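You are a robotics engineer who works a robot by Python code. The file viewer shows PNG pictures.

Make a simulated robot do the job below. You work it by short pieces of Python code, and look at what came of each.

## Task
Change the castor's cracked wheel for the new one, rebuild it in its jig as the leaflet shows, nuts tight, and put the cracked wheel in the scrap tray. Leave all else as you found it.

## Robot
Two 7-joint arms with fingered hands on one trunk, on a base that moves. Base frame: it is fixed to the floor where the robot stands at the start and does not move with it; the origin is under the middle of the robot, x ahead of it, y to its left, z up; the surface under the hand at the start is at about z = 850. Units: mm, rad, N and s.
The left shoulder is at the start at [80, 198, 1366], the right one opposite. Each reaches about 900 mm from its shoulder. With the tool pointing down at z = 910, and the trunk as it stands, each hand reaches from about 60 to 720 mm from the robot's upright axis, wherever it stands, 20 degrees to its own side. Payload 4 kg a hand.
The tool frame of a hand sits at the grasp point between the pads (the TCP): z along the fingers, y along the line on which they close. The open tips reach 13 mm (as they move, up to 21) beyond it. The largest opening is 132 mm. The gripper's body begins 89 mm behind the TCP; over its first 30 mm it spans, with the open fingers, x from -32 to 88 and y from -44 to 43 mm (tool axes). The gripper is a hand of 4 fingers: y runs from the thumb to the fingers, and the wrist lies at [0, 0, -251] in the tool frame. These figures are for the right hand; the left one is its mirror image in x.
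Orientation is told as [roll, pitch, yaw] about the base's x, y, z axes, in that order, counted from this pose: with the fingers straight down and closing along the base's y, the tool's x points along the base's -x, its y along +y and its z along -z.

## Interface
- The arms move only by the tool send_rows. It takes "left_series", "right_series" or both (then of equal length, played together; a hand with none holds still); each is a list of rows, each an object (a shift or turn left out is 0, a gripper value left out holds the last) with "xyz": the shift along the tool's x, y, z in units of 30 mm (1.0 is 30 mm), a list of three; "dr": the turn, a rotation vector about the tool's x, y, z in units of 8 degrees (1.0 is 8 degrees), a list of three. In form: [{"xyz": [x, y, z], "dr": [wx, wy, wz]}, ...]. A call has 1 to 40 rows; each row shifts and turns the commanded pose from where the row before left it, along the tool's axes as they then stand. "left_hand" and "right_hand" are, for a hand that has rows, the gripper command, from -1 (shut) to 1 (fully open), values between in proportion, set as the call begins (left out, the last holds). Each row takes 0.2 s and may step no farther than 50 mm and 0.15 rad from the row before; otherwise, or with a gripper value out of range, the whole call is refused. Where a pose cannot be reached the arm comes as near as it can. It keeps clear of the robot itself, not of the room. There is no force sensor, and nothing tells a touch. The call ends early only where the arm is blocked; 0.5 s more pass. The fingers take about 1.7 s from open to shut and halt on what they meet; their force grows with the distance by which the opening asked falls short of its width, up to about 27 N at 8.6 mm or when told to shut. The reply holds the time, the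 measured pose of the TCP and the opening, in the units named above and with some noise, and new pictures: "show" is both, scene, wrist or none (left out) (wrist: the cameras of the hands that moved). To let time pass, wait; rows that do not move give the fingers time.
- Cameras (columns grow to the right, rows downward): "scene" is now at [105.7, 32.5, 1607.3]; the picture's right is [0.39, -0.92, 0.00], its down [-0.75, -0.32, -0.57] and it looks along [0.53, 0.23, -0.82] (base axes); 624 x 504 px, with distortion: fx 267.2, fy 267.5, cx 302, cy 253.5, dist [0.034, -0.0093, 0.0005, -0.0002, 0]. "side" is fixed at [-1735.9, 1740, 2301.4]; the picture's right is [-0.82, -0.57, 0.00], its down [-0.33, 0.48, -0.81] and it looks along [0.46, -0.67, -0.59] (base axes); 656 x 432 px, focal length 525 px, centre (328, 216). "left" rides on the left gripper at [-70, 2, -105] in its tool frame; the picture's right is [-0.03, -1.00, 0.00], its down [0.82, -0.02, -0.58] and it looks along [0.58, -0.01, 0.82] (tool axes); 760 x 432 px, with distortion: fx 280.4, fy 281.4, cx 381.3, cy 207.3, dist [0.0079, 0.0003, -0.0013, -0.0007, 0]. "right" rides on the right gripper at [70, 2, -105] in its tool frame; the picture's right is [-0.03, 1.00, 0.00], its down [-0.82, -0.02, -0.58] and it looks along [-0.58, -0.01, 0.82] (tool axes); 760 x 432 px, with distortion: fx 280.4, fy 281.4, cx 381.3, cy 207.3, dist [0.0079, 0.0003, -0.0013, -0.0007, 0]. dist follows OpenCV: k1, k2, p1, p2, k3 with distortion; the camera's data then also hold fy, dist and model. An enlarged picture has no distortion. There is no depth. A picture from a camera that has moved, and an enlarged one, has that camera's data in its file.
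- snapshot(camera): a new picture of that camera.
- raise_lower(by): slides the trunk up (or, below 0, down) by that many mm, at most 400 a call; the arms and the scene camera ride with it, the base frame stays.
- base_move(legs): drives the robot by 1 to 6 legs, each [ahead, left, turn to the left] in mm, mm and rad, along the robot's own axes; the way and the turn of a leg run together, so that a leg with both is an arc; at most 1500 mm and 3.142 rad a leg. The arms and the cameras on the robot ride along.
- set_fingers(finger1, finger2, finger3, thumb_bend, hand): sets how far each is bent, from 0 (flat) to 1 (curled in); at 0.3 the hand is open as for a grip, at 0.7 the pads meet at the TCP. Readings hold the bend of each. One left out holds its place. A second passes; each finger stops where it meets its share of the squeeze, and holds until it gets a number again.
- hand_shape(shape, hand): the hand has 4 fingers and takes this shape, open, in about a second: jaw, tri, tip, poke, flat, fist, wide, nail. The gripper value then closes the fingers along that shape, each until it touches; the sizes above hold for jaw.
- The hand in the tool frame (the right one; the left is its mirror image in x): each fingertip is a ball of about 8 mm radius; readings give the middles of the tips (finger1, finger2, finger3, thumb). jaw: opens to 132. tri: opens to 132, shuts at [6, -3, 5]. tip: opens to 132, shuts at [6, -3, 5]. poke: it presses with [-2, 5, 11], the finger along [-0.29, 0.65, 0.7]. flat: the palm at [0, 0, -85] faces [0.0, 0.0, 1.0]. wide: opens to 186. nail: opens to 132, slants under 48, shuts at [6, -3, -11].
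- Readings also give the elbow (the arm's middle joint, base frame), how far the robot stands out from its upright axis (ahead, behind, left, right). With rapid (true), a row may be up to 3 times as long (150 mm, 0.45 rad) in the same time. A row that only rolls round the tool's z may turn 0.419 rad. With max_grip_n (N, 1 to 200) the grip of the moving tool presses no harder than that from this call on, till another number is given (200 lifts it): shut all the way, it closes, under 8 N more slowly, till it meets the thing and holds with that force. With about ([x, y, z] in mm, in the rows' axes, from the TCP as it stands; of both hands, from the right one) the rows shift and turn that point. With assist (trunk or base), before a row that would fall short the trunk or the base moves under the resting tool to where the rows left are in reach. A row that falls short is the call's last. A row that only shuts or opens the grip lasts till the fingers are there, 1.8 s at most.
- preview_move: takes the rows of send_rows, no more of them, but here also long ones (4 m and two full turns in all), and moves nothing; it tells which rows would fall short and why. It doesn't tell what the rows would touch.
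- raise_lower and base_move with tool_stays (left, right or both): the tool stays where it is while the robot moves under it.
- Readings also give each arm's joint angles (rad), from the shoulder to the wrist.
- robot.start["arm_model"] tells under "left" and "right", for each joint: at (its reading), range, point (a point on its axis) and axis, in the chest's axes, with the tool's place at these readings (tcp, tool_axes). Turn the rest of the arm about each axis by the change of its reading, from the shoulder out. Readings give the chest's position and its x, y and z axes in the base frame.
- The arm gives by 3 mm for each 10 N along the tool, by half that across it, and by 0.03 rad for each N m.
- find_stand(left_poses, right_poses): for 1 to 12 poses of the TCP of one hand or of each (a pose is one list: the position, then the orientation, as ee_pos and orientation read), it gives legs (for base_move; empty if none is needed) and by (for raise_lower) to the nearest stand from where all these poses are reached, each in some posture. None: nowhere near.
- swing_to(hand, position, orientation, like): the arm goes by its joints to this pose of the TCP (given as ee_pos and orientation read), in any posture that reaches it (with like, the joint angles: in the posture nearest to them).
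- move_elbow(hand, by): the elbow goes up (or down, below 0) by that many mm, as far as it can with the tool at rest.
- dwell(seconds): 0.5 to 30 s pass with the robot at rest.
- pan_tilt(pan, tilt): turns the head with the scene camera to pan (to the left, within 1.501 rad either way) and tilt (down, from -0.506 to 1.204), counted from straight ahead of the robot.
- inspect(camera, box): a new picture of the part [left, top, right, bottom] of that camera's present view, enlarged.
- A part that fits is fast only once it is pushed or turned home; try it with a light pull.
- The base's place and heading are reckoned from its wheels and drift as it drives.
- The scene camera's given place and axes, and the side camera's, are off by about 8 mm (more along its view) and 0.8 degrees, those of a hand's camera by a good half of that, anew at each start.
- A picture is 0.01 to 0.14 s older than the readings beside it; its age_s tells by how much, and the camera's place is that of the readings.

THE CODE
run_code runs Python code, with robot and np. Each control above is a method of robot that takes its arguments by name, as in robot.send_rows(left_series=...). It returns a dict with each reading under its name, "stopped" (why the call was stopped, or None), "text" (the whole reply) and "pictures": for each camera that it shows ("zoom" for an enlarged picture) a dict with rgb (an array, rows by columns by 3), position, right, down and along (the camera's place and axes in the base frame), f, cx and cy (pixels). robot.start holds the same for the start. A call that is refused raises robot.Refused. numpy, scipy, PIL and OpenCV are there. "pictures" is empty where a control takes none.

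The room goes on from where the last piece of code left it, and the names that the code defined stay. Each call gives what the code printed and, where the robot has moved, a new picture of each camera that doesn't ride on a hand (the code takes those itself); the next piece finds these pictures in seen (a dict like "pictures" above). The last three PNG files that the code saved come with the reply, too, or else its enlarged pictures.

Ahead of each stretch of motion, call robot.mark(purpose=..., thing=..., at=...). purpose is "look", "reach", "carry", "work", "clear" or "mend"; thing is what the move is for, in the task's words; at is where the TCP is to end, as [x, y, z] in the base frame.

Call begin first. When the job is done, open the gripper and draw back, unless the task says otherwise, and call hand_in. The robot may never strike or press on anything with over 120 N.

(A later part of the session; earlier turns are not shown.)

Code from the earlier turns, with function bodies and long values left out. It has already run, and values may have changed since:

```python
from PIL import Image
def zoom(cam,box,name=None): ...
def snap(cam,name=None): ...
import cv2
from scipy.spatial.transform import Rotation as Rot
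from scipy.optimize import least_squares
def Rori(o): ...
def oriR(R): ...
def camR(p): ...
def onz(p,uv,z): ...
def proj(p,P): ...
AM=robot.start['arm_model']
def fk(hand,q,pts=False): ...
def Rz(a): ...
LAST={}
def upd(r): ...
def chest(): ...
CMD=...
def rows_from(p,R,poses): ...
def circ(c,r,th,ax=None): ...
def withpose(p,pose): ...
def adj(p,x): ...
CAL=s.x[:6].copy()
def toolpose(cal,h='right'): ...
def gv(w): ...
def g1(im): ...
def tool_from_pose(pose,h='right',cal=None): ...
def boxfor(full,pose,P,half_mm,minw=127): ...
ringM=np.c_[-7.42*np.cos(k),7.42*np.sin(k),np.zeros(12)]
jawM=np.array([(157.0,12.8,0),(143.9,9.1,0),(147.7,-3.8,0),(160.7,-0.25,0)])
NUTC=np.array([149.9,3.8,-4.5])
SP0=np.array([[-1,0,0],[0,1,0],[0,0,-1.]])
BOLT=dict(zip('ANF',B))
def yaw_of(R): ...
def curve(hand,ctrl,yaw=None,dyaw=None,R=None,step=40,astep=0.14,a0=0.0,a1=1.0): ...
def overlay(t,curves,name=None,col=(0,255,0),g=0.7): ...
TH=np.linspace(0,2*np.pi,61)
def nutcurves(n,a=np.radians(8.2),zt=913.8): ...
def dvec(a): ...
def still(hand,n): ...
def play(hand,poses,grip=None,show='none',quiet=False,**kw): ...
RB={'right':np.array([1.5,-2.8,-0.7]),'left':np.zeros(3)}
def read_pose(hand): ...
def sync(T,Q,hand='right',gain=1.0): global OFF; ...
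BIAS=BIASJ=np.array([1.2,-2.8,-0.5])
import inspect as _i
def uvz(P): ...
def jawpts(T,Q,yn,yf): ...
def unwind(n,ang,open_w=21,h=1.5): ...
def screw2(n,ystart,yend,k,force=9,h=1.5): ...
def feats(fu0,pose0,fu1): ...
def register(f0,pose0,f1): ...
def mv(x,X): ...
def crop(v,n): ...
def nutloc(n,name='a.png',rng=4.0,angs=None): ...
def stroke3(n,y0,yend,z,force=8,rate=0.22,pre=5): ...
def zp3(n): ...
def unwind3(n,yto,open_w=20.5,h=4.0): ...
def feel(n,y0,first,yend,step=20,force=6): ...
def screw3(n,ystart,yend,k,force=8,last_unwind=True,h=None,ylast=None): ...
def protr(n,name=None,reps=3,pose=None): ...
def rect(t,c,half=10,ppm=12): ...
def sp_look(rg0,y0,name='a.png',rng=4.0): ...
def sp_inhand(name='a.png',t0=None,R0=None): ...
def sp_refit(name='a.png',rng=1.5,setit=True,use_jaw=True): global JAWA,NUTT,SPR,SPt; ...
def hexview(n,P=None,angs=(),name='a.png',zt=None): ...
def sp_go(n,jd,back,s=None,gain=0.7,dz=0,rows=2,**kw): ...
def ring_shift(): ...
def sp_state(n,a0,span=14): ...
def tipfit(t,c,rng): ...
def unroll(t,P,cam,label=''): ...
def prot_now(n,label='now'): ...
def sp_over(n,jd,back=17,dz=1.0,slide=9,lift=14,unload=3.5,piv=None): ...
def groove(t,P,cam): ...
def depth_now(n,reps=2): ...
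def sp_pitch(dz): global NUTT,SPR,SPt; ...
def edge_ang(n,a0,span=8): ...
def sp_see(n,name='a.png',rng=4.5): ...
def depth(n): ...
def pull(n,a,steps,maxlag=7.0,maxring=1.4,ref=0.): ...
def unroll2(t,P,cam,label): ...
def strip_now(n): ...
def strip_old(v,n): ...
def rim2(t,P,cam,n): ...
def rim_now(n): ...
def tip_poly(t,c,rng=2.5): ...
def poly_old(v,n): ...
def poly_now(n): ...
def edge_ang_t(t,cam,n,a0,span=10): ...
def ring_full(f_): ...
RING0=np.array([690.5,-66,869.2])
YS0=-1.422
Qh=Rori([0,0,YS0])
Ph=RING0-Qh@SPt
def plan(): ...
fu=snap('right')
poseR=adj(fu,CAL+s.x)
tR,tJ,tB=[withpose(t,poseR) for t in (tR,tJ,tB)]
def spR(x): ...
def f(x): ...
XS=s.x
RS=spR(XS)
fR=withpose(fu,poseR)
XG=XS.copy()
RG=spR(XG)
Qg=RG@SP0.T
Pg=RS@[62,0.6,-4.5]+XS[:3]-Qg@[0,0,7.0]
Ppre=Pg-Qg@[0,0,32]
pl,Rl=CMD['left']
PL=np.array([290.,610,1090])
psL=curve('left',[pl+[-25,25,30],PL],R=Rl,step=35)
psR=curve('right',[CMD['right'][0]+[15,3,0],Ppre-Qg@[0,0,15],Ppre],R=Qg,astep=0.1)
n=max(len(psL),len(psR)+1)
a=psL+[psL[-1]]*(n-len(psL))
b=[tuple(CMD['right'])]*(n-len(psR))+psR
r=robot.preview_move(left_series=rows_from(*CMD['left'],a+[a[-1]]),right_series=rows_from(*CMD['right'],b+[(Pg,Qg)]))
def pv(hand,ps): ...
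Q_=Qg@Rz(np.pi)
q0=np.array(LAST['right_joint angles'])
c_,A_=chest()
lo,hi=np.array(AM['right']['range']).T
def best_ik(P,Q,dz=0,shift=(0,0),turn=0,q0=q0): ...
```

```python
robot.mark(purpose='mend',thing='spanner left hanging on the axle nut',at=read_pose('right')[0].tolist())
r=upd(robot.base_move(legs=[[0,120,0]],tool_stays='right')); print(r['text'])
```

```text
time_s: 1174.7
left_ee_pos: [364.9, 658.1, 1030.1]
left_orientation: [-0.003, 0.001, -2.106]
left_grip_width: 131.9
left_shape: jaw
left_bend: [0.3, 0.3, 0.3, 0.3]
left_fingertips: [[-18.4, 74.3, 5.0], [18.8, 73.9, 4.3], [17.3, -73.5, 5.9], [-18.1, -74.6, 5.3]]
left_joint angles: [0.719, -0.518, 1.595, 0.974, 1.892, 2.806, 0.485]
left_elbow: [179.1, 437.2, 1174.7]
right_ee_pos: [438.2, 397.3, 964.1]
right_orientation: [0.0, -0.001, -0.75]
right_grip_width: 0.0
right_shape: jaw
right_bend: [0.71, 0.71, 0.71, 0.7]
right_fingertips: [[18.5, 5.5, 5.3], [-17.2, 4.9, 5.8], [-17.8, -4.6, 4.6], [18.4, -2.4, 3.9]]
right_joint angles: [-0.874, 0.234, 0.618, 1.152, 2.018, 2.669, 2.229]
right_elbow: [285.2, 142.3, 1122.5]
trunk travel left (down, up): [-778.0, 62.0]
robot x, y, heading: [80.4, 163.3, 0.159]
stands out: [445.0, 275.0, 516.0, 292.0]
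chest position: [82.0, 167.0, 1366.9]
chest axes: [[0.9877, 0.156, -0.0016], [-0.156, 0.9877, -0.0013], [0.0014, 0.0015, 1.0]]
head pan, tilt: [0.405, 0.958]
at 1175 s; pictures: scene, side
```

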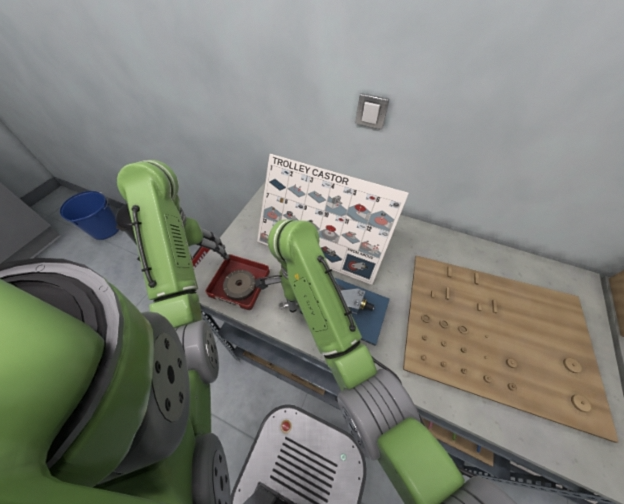

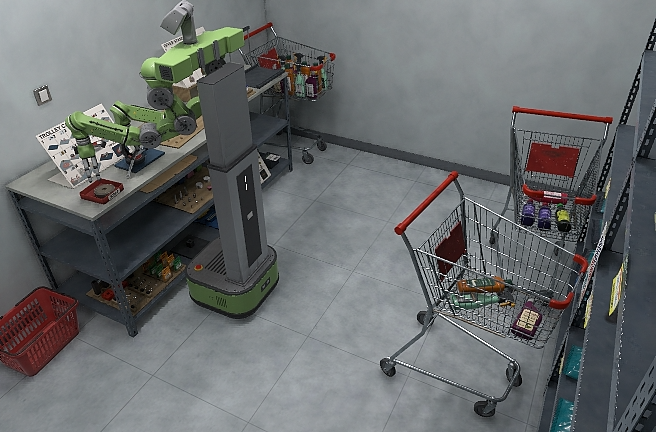

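```python
OLD=dict(tR=tR,tJ=tJ,tB=tB,fu=fu,poseR=poseR)
fu=snap('right'); D0=np.r_[camR(fu).T@BIASJ,0,0,0]; pose=adj(fu,CAL+D0)
tR=withpose(zoom('right',[405,30,475,90]),pose); tJ=withpose(zoom('right',[365,235,430,295]),pose); tB=withpose(zoom('right',[330,290,410,345]),pose)
def track(t0,t1,uv,h=45,s=90):
    a=g1(t0['rgb']); b=g1(t1['rgb']); u,v=map(int,uv); T_=a[max(v-h,0):v+h,max(u-h,0):u+h]; m=cv2.matchTemplate(b,T_,cv2.TM_CCOEFF_NORMED); _,q,_,l=cv2.minMaxLoc(m)
    return np.array(l)+[u-max(u-h,0),v-max(v-h,0)]+(np.array(uv)-[u,v]),q
oB=[(tB,BOLT['N']+[0,0,0.3],track(OLD['tB'],tB,(277,258))),(tB,BOLT['F']+[0,0,0.3],track(OLD['tB'],tB,(507,358))),(tJ,BOLT['A']+[0,0,0.3],track(OLD['tJ'],tJ,(372,319)))]
rq=track(OLD['tR'],tR,(380,216),h=150); print([o[2] for o in oB],rq)
RGW=XS[:3].copy()
s=least_squares(lambda D:np.r_[np.concatenate([(proj(withpose(t,adj(fu,CAL+D)),P)-uv[0])/3 for t,P,uv in oB]),(proj(withpose(tR,adj(fu,CAL+D)),RGW)-rq[0])/3,(D-D0)[:2]/5,(D-D0)[2]/1.5,D[3:]/3],D0)
pose=adj(fu,CAL+s.x); T,Q=tool_from_pose(pose); print('res',(s.fun[:8]*3).round(1),'TCP',T,'read',read_pose('right')[0],'bias',camR(fu)@s.x[:3],s.x[3:])
tR,tJ,tB=[withpose(t,pose) for t in (tR,tJ,tB)]
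Image.fromarray(np.vstack([overlay(tR,[circ(np.zeros(3),10.05,TH)@RS.T+XS[:3],np.vstack([ringM,ringM[:1]])@RS.T+XS[:3]]),overlay(tJ,[jawM@RS.T+XS[:3]]+nutcurves('A',np.radians(20))[:2],g=0.9)])).save('a.png')
```

```text
[(array([283, 249]), 0.9227867722511292), (array([512, 349]), 0.9337587356567383), (array([378, 309]), 0.9457778930664062)] (array([389, 201]), 0.6671918630599976)
res [-1.7 -0.7  0.3 -1.4  3.3  2.8 -1.5 -0.7] TCP [440.24 394.93 964.69] read [439.78 395.02 963.7 ] bias [ 2.25 -0.88 -0.29] [ 0.79  0.69 -1.91]
at 1175 s; pictures: a.png
```

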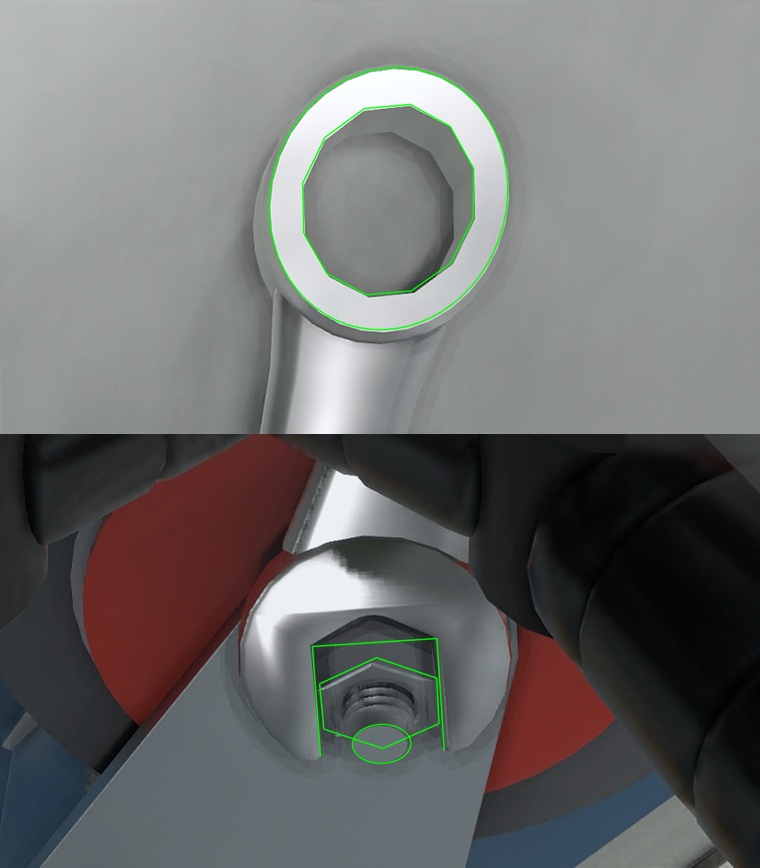

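```python
BIASJ2=camR(fu)@s.x[:3]; RB0=RB['right'].copy(); RB['right']=RB['right']+0.7*(T-read_pose('right')[0]); sync(0.5*(T+read_pose('right')[0]),read_pose('right')[1]); CMD['left']=list(read_pose('left'))
Pg=RS@[62,0.6,-4.5]+XS[:3]-Qg@[0,0,6.0]; Ppre=Pg-Qg@[0,0,24]
psR=curve('right',[CMD['right'][0]+[15,3,0],Ppre-Qg@[0,0,18],Ppre],R=Qg,astep=0.1,a1=0.85)
t_=pv('right',psR+[(Pg,Qg)]); print(t_)
if t_.startswith('every'):
    robot.mark(purpose='mend',thing='spanner left hanging on the axle nut',at=Pg.tolist())
    r=play('right',psR+[psR[-1]],grip=gv(29)); print(r['right_fingertips'],r['right_joint angles'])
    fu=snap('right'); Image.fromarray(fu['rgb']).resize((1520,864),Image.LANCZOS).save('b.png')
```

```text
every row is in reach
t 1176.2 r [465.9 409.6 915.4] err [0.5 1.5 0.2] rot [-1. -5. -1.] w 29.3 j7 2.693  
[[18.5, 22.0, 5.3], [-17.9, 22.8, 4.4], [-17.0, -21.9, 4.8], [18.5, -23.4, 4.3]] [-0.991, 0.492, 0.305, 0.979, 1.909, 2.407, 2.693]
at 1176 s; pictures: scene, side, b.png
```

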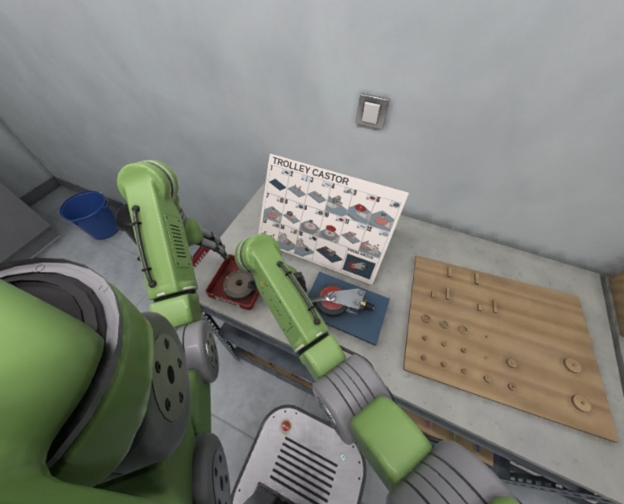

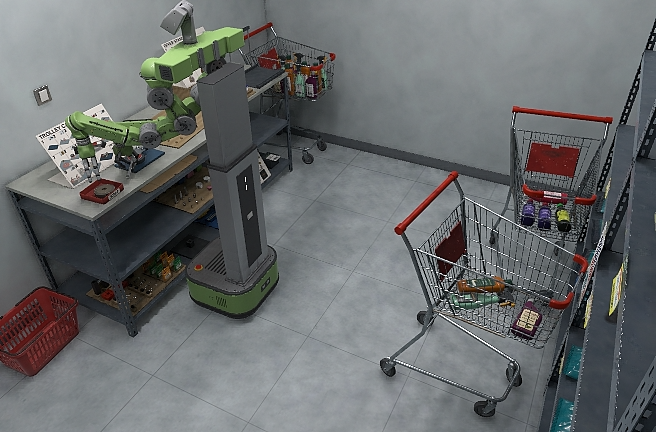

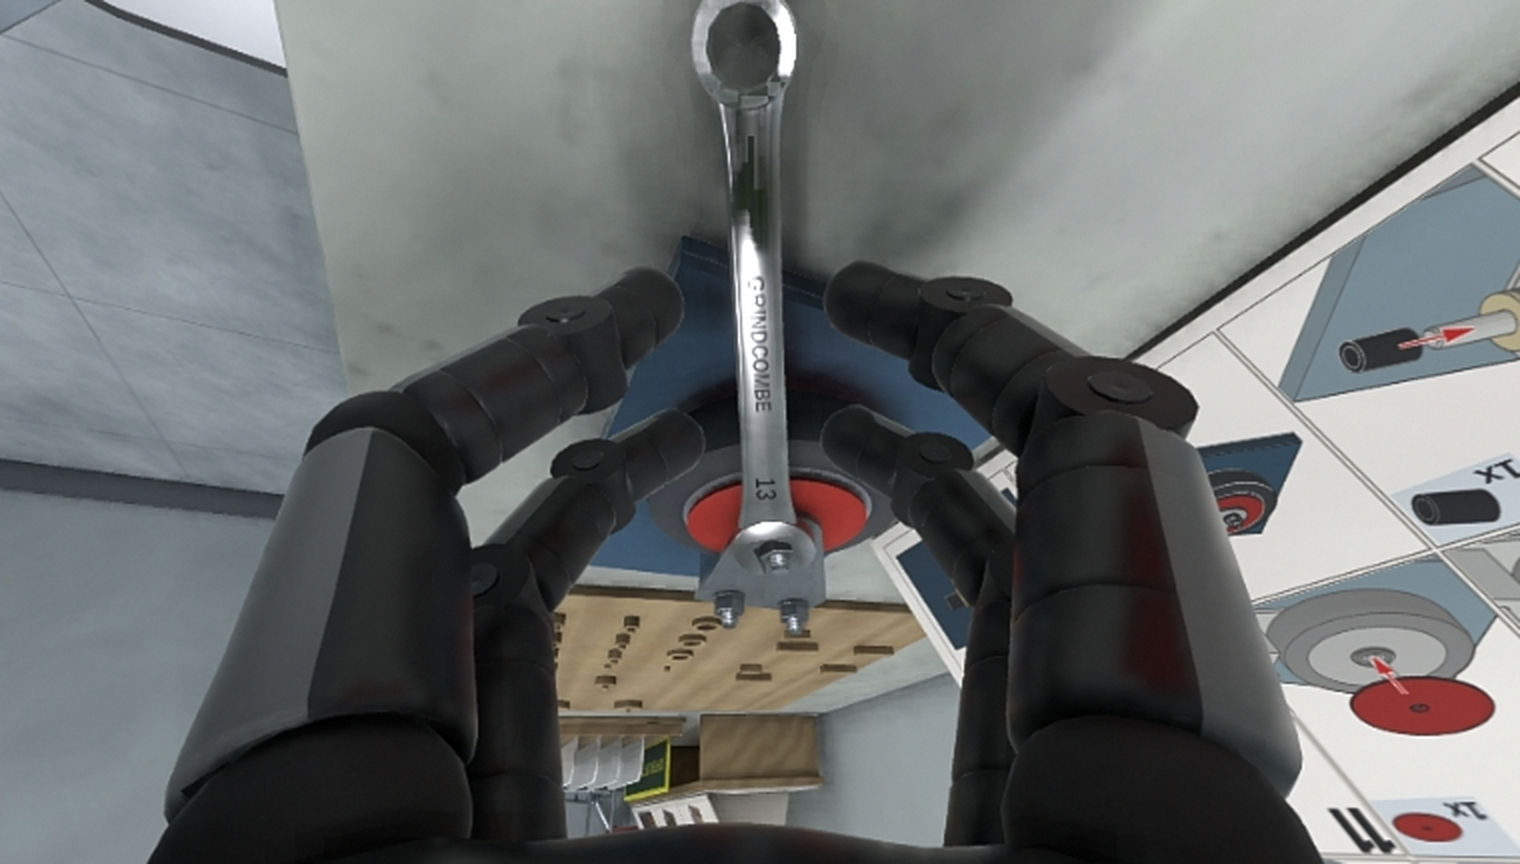

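```python
tp=toolpose(CAL); tr2=withpose(zoom('right',[335,0,415,56]),tp); tj2=withpose(zoom('right',[350,250,425,325]),tp)
T,Q=read_pose('right'); t0=Q.T@(XS[:3]-T); R0=Q.T@RS; print(t0,Rot.from_matrix(R0@SP0.T).as_rotvec()*57.3)
RM=np.vstack([ringM,ringM[:1]])
Image.fromarray(np.vstack([overlay(tr2,[circ(np.zeros(3),10.05,TH)@R0.T+t0,RM@R0.T+t0]),overlay(tj2,[jawM@R0.T+t0]+[(circ(BOLT[n]+[0,0,.3],2.2,TH)-T)@Q for n in 'ANF'],g=0.9)])).save('a.png')
```

```text
[61.21 -2.28 25.73] [-2.39  0.2  -0.12]
at 1176 s; pictures: a.png
```

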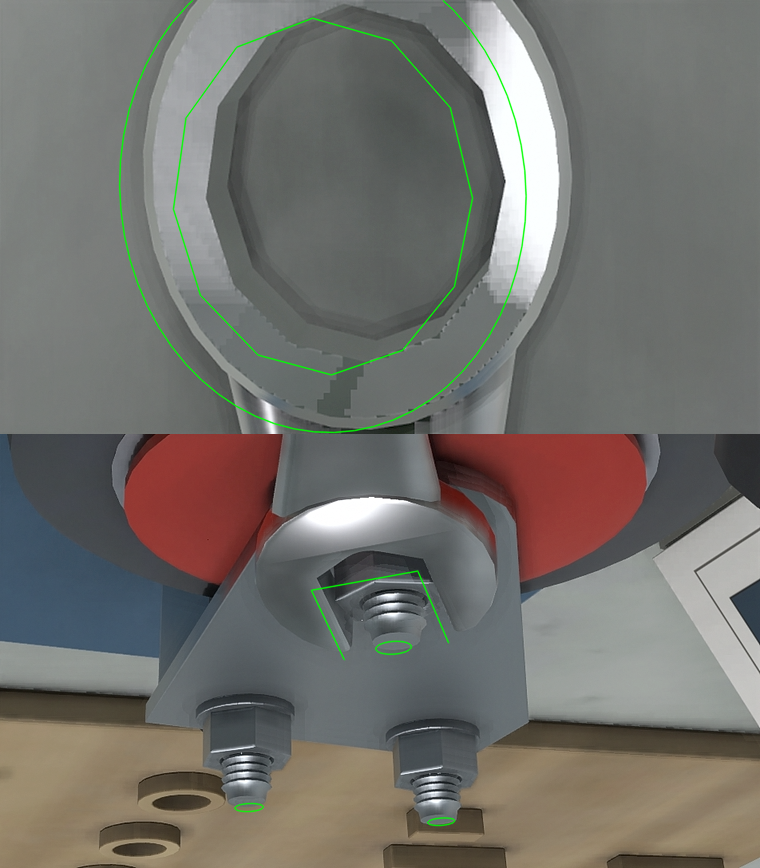

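```python
Jpx2=np.array([(453,195),(425,123),(317,143),(348,215)],float)
def f(x):
    R=Rot.from_rotvec(x[3:]).as_matrix()@R0; ci=proj(tr2,ringM@R.T+x[:3])
    return np.r_[(proj(tj2,jawM@R.T+x[:3])-Jpx2).ravel()/2.5,(np.array([ci[:,0].min(),ci[:,0].max(),ci[:,1].min(),ci[:,1].max()])-[206,505,4,357])/2,(x[2]-t0[2])/1.5,x[3]/0.05]
s=least_squares(f,np.r_[t0,0,0,0]); t1=s.x[:3]; R1=Rot.from_rotvec(s.x[3:]).as_matrix()@R0
print(t1,Rot.from_matrix(R1@SP0.T).as_rotvec()*57.3,s.fun.round(1))
for q in (44,62,80): print(q,(R1@[q,0.6*q/62,-4.5]+t1).round(1))
print('nut centre world',T+Q@(R1@NUTC+t1))
Image.fromarray(np.vstack([overlay(tr2,[circ(np.zeros(3),10.05,TH)@R1.T+t1,RM@R1.T+t1]),overlay(tj2,[jawM@R1.T+t1],g=0.9)])).save('a.png')
fT=withpose(zoom('right',[290,90,470,260]),tp); overlay(fT,[np.array([[q,0.6*q/62+w,-4.5] for q in (20,120)])@R1.T+t1 for w in (-6,6)],'b.png')
```

```text
[61.74 -0.67 27.08] [-1.36  0.22  0.2 ] [ 0.1  0.1 -0.6  0.3  0.1  0.4  0.5 -0.7  0.3 -0.3 -0.6  0.6  0.9  0.4]
44 [17.8 -0.3 31.7]
62 [-0.2 -0.2 31.8]
80 [-18.2  -0.1  31.9]
nut centre world [521.77 334.19 912.89]
at 1176 s; pictures: a.png, b.png
```

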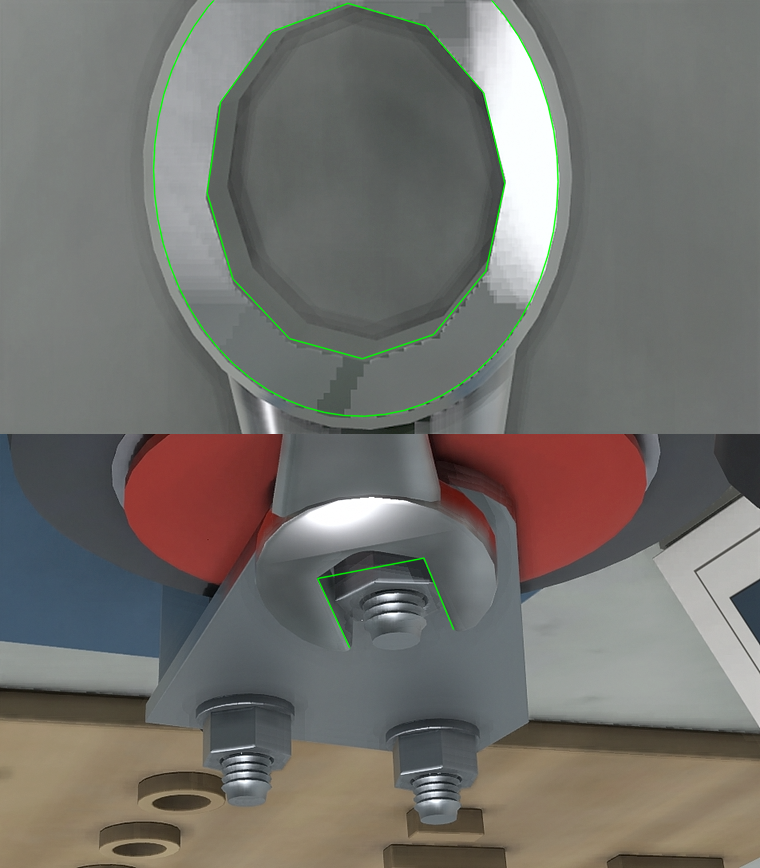

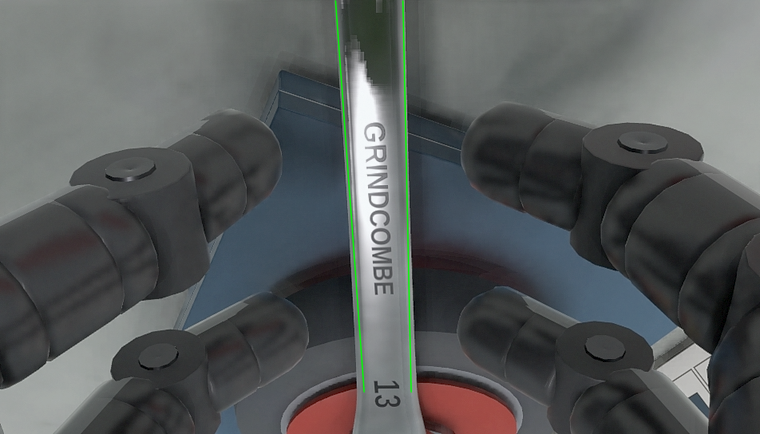

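```python
p,Rc=CMD['right']; Pg2=p+Rc@[0,-0.2,27.0]
robot.mark(purpose='mend',thing='spanner left hanging on the axle nut',at=Pg2.tolist())
r=play('right',[(p+(Pg2-p)*k,Rc) for k in (0.4,0.8,1.0)])
r=play('right',still('right',3),grip=-1,max_grip_n=16); print(r['right_fingertips'],r['right_grip_width'])
fu=snap('right'); Image.fromarray(fu['rgb']).resize((1520,864),Image.LANCZOS).save('b.png')
fT=withpose(zoom('right',[290,110,470,345]),tp); t2=t1-[0,-0.2,27.0]
overlay(fT,[np.array([[q,0.6*q/62+w,-4.5] for q in (20,120)])@R1.T+t2 for w in (-6,6)]+[jawM@R1.T+t2],'a.png')
```

```text
t 1177.2 r [471.2 402.4 889.5] err [ 0.1  0.6 -0.1] rot [ 1. -4.  1.] w 29.3 j7 2.773  
t 1178.5 r [471.3 402.2 889.2] err [ 0.2  0.4 -0.4] rot [ 1. -4.  1.] w 10.9 j7 2.773  
[[18.4, 11.9, 4.0], [-17.3, 12.8, 5.2], [-18.0, -11.6, 4.9], [17.8, -12.1, 3.8]] 10.9
at 1179 s; pictures: scene, side, b.png, a.png
```

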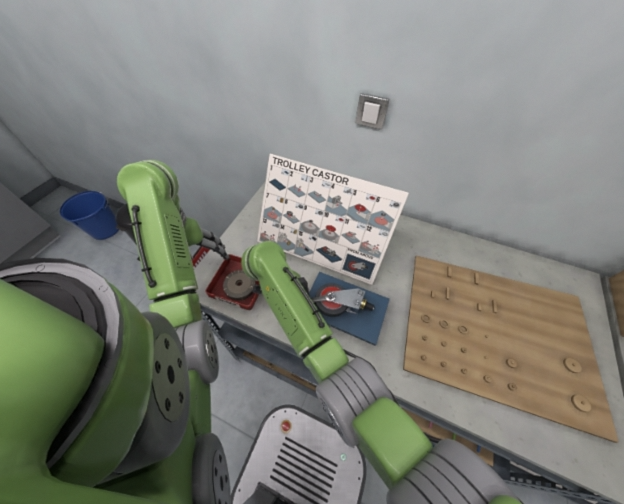

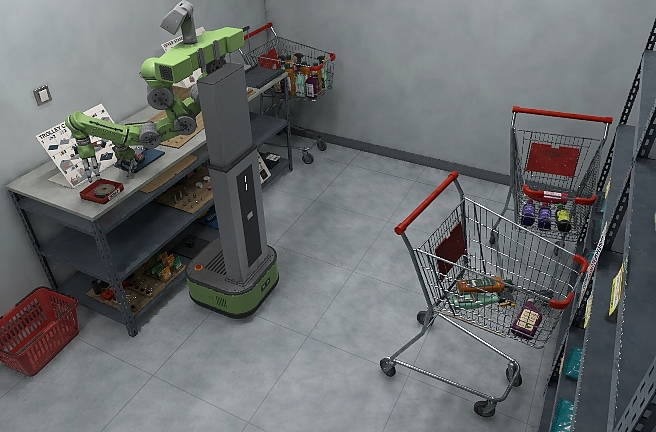

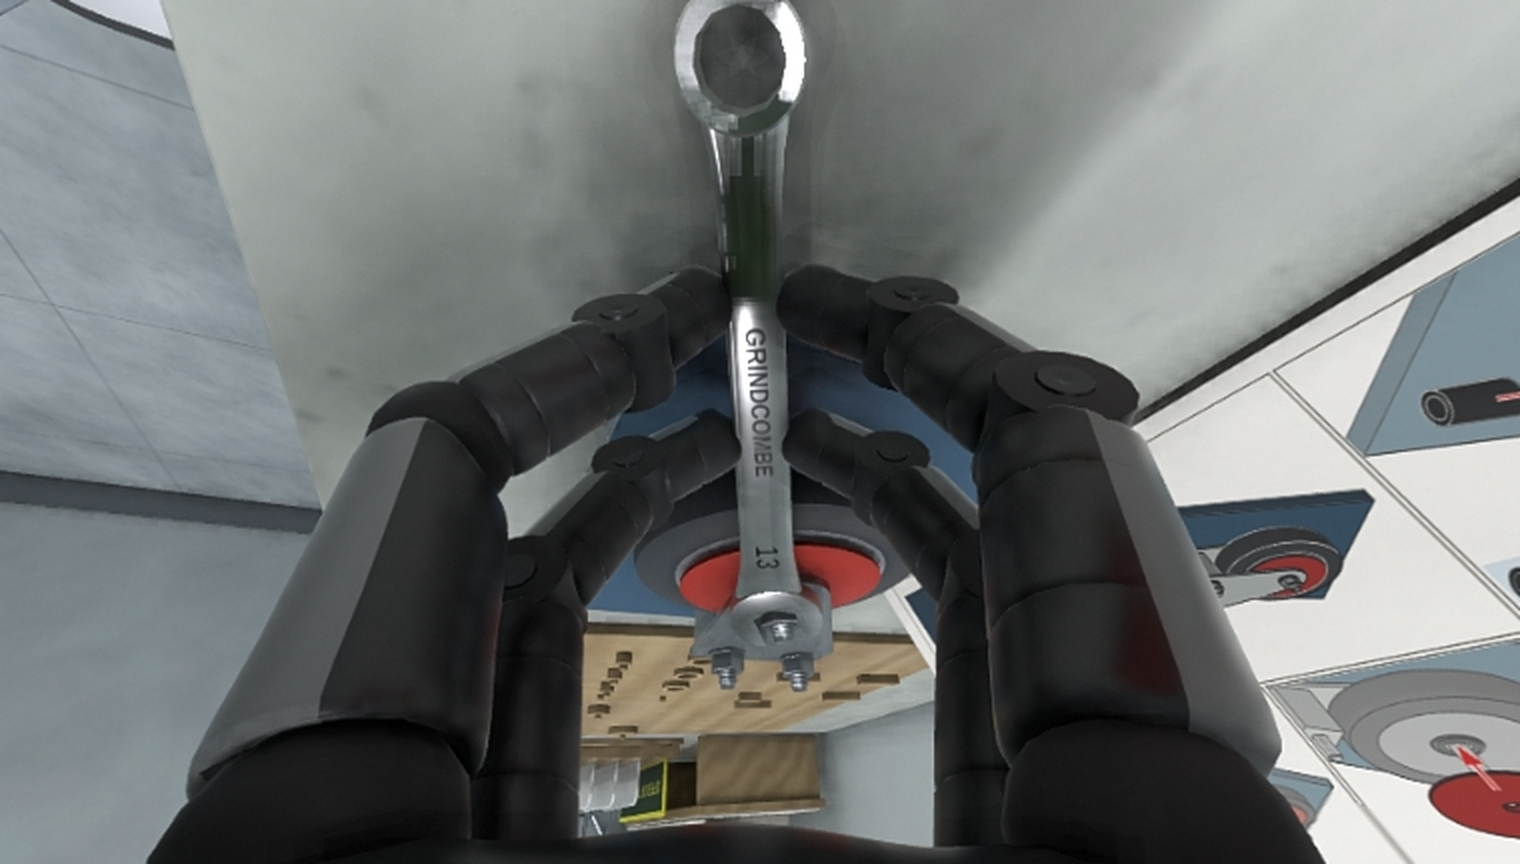

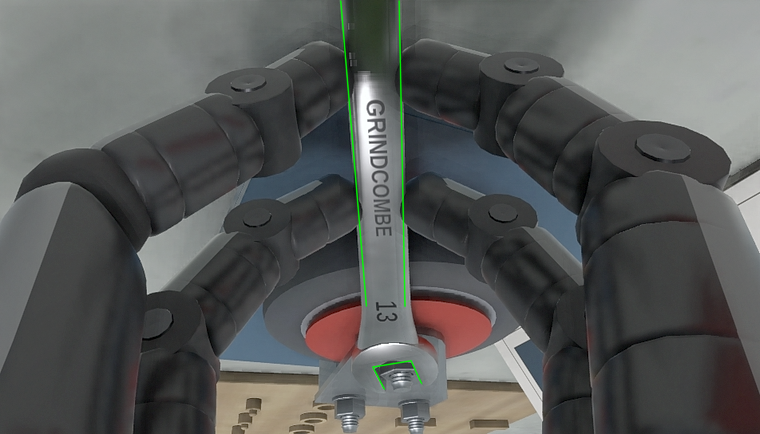

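```python
p,Rc=CMD['right']; dj=dvec(np.radians(-40.8))
robot.mark(purpose='mend',thing='spanner off the axle nut',at=(p-11*dj+[0,0,2]).tolist())
r=play('right',[(p-k*dj+[0,0,0.18*k],Rc) for k in (2,5,8,11)]); print(r['right_fingertips'])
fT=withpose(zoom('right',[290,110,470,345]),tp); tj3=withpose(zoom('right',[345,280,430,350]),tp); tr3=withpose(zoom('right',[325,0,420,75]),tp)
Image.fromarray(np.vstack([overlay(tr3,[circ(np.zeros(3),10.05,TH)@R1.T+t2,RM@R1.T+t2]),overlay(tj3,[jawM@R1.T+t2],g=0.9)])).save('a.png')
overlay(fT,[np.array([[q,0.6*q/62+w,-4.5] for q in (20,120)])@R1.T+t2 for w in (-6,6)],'b.png');
```

```text
t 1179.6 r [462.1 409.2 892.8] err [-0.7  0.2  1.2] rot [ 1. -4.  1.] w 11.0 j7 2.784  
[[18.4, 11.9, 4.0], [-17.3, 12.8, 5.2], [-18.0, -11.6, 4.9], [18.8, -11.2, 3.9]]
at 1180 s; pictures: scene, side, a.png, b.png
```

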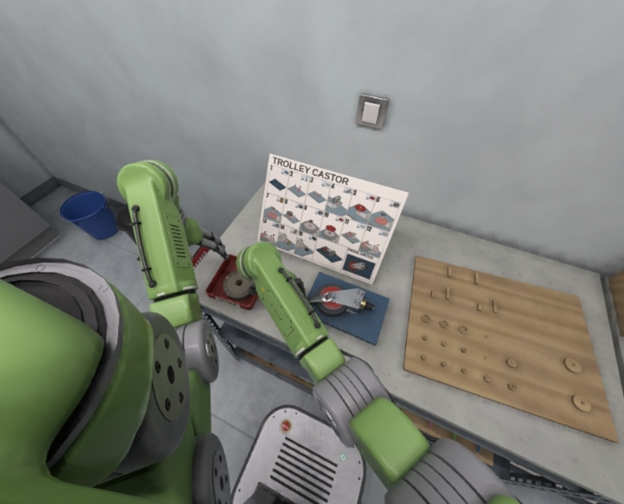

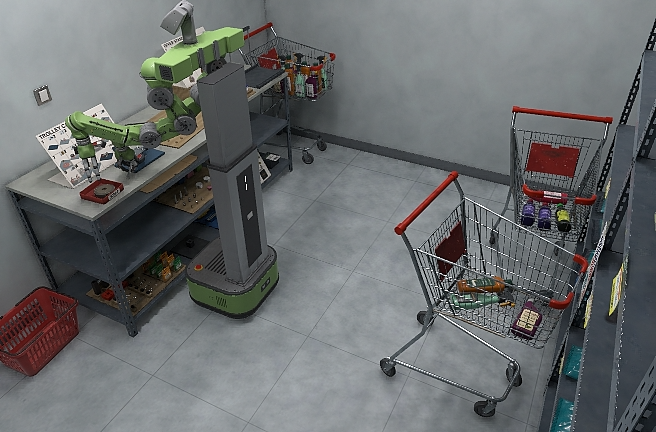

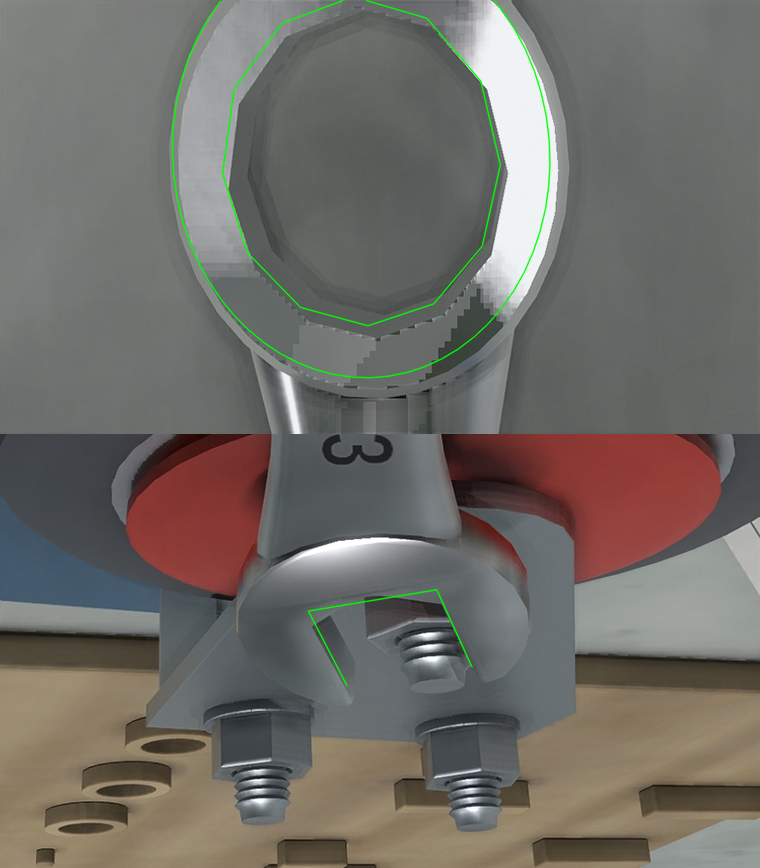

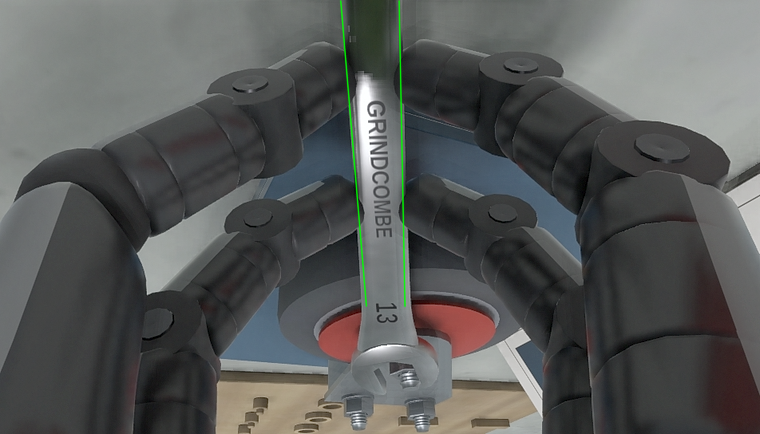

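```python
Jpx3=np.array([(476,246),(440,162),(312,187),(352,268)],float)
def f(x):
    R=Rot.from_rotvec(x[3:]).as_matrix()@R1; ci=proj(tr3,ringM@R.T+x[:3])
    return np.r_[(proj(tj3,jawM@R.T+x[:3])-Jpx3).ravel()/2.5,(np.array([ci[:,0].min(),ci[:,0].max(),ci[:,1].min(),ci[:,1].max()])-[229,507,8,338])/2,(x[2]-t2[2])/1.5,x[3]/0.05]
s=least_squares(f,np.r_[t2,0,0,0]); t3=s.x[:3]; R3=Rot.from_rotvec(s.x[3:]).as_matrix()@R1
print(t3,Rot.from_matrix(R3@SP0.T).as_rotvec()*57.3,s.fun.round(1),'jaw',R3@NUTC+t3)
Qh=Rori([0,0,YS0]); Ph=RING0-Qh@t3; Ph[2]=860+13+0.8; print(Ph)
p,Rc=CMD['right']
ps=curve('right',[p-4*dj+[0,0,85],p+[20,-90,120],Ph+[-80,170,130],Ph+[0,0,60],Ph+[0,0,14]],R=Qh,a0=0.1,a1=0.8,step=38)
for P,Q in ps: print(P.round(0),'tip',uvz(P+Q@(R3@[160,5,-7]+t3)),'ring',uvz(P+Q@(R3@[-10,0,-9]+t3)))
print(pv('right',ps+[(Ph,Qh)]))
```

```text
[61.2  -0.11 -0.2 ] [-0.57 -0.08  0.16] [ 0.1 -0.9  0.4  1.8  0.   1.  -0.5 -1.6  0.  -0.1  0.5 -0.7 -0.2  0.3] jaw [-88.71   3.31   4.05]
[ 699.68 -126.51  873.8 ]
[463. 408. 910.] tip [-48.5  71.2 934.5] ring [-122.2  214.2  879.1]
[468. 391. 941.] tip [-46.1  54.  965.8] ring [-119.8  196.9  910.4]
[478. 362. 961.] tip [-41.8  22.7 983.7] ring [-112.4  168.3  931.2]
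[491. 330. 972.] tip [-36.7 -12.9 992.7] ring [-102.5  136.3  944.4]
[504. 297. 979.] tip [-30.8 -49.4 997.2] ring [-91.7 103.2 953.1]
[519. 264. 983.] tip [-24.5 -86.1 998.6] ring [-80.3  69.6 958.8]
[533. 231. 985.] tip [ -17.9 -122.6  997.9] ring [-68.5  35.8 962.3]
[548. 197. 985.] tip [ -11.2 -159.   995.6] ring [-56.4   1.9 964.2]
[563. 164. 984.] tip [  -4.3 -195.1  991.8] ring [-44.  -32.  964.7]
[578. 131. 981.] tip [   2.6 -231.   986.8] ring [-31.5 -65.9 964. ]
[593.  98. 978.] tip [   9.6 -266.5  980.6] ring [-18.9 -99.8 962. ]
[609.  66. 973.] tip [  16.6 -301.7  973.2] ring [  -6.1 -133.7  958.8]
[624.  33. 966.] tip [  23.5 -336.5  964.5] ring [   6.7 -167.5  954.4]
[639.   1. 959.] tip [  30.4 -370.8  954.6] ring [  19.6 -201.2  948.6]
[654. -31. 950.] tip [  37.6 -404.6  943.3] ring [  32.2 -234.6  941. ]
[669. -62. 939.] tip [  47.9 -437.6  932.1] ring [  42.4 -267.7  929.8]
[683. -92. 924.] tip [  57.8 -469.6  917.7] ring [  52.3 -299.6  915.4]
[ 696. -119.  904.] tip [  66.6 -498.1  897.2] ring [  61.2 -328.1  894.9]
[ 700. -127.  888.] tip [  69.  -505.7  881.3] ring [  63.5 -335.7  879. ]
every row is in reach
at 1180 s; pictures: scene, side
```

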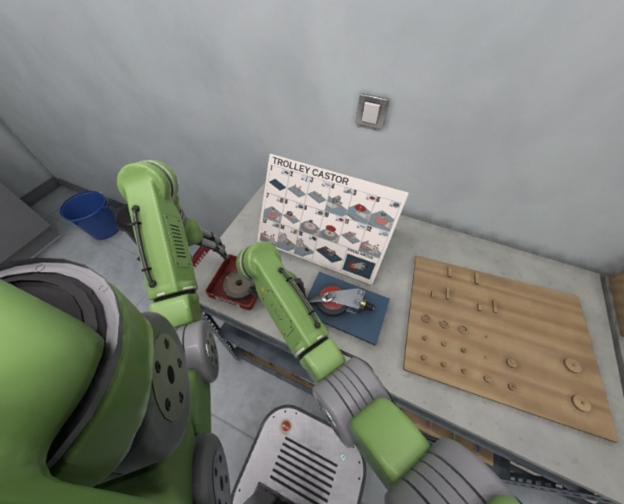

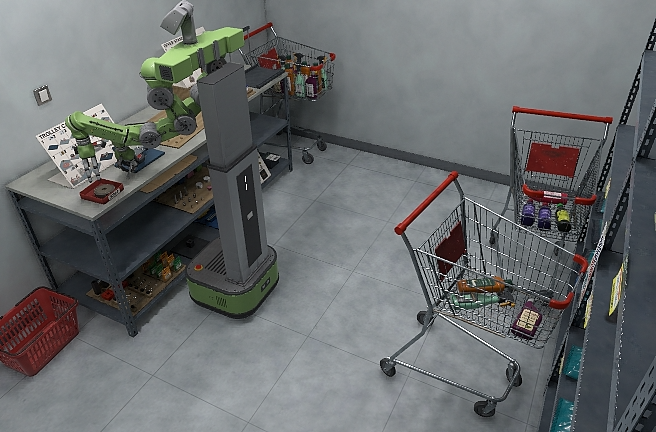

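```python
robot.mark(purpose='carry',thing='spanner back to the board',at=Ph.tolist())
r=play('right',ps[:2])
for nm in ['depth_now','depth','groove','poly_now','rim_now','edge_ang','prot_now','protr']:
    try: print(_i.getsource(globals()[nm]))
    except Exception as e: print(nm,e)
fu=snap('right'); pose=adj(fu,CAL+np.r_[camR(fu).T@BIASJ2,0,0,0]); Image.fromarray(fu['rgb']).resize((1520,864),Image.LANCZOS).save('b.png')
tA=withpose(zoom('right',boxfor(fu,pose,BOLT['A']-[0,0,6],16)),pose); overlay(tA,nutcurves('A',np.radians(21))[:2],'a.png',g=0.8);
```

```text
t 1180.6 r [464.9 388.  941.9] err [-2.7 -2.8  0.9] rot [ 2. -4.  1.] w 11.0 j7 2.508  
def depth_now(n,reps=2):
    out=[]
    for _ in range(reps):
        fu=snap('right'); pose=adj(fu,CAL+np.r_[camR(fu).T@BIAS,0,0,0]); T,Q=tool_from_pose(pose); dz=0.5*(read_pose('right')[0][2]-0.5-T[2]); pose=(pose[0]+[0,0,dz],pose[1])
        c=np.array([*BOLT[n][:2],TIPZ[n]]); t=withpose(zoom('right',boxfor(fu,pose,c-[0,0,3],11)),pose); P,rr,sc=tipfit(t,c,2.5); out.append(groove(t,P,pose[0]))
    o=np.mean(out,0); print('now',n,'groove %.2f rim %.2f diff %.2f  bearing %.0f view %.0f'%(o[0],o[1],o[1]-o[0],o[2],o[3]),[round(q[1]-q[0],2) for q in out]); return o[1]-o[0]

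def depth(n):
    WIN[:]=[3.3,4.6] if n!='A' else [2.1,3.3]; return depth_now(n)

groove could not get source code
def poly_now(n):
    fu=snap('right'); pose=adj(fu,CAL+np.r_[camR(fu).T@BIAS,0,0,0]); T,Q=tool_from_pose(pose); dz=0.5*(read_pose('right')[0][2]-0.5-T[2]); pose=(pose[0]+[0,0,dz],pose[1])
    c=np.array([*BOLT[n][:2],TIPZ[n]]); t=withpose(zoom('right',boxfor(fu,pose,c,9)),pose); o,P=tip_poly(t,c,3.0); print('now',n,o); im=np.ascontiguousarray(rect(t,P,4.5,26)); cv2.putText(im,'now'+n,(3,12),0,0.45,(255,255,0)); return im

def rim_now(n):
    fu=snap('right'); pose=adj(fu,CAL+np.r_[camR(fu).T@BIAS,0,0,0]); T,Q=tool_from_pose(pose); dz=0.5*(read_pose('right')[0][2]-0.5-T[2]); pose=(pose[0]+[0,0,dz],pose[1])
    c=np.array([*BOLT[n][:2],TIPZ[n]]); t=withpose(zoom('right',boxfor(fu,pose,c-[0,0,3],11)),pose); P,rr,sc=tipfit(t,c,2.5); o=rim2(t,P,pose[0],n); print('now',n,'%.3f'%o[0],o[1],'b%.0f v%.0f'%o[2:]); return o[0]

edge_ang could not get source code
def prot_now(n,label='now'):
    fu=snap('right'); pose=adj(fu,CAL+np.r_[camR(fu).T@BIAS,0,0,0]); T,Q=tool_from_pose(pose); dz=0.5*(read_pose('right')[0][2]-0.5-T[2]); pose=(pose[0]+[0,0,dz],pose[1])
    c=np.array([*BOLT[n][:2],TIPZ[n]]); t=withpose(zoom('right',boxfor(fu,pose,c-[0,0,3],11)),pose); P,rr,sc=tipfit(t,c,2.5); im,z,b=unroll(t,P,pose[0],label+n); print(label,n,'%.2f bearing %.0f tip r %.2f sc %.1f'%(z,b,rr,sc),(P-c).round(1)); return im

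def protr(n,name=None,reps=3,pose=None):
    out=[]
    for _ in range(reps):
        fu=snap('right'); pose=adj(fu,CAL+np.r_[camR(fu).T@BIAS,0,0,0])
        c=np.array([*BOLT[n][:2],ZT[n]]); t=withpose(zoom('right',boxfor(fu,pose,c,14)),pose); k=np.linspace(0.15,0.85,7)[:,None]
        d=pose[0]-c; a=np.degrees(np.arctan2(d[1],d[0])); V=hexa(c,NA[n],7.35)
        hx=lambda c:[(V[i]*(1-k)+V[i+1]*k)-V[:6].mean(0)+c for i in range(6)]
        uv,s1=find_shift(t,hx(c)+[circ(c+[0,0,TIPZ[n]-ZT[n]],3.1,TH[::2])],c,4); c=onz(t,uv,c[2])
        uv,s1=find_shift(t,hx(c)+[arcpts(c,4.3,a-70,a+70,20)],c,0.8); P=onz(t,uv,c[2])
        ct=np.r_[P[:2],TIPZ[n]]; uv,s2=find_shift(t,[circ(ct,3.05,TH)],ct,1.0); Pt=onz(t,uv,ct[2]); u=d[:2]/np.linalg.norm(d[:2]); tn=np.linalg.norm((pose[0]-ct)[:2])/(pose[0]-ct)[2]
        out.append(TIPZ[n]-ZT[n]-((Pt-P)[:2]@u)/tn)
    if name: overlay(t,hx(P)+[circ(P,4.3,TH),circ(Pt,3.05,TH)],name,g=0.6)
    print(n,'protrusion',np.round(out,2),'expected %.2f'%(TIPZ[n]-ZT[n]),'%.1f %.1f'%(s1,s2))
at 1181 s; pictures: scene, side, b.png, a.png
```

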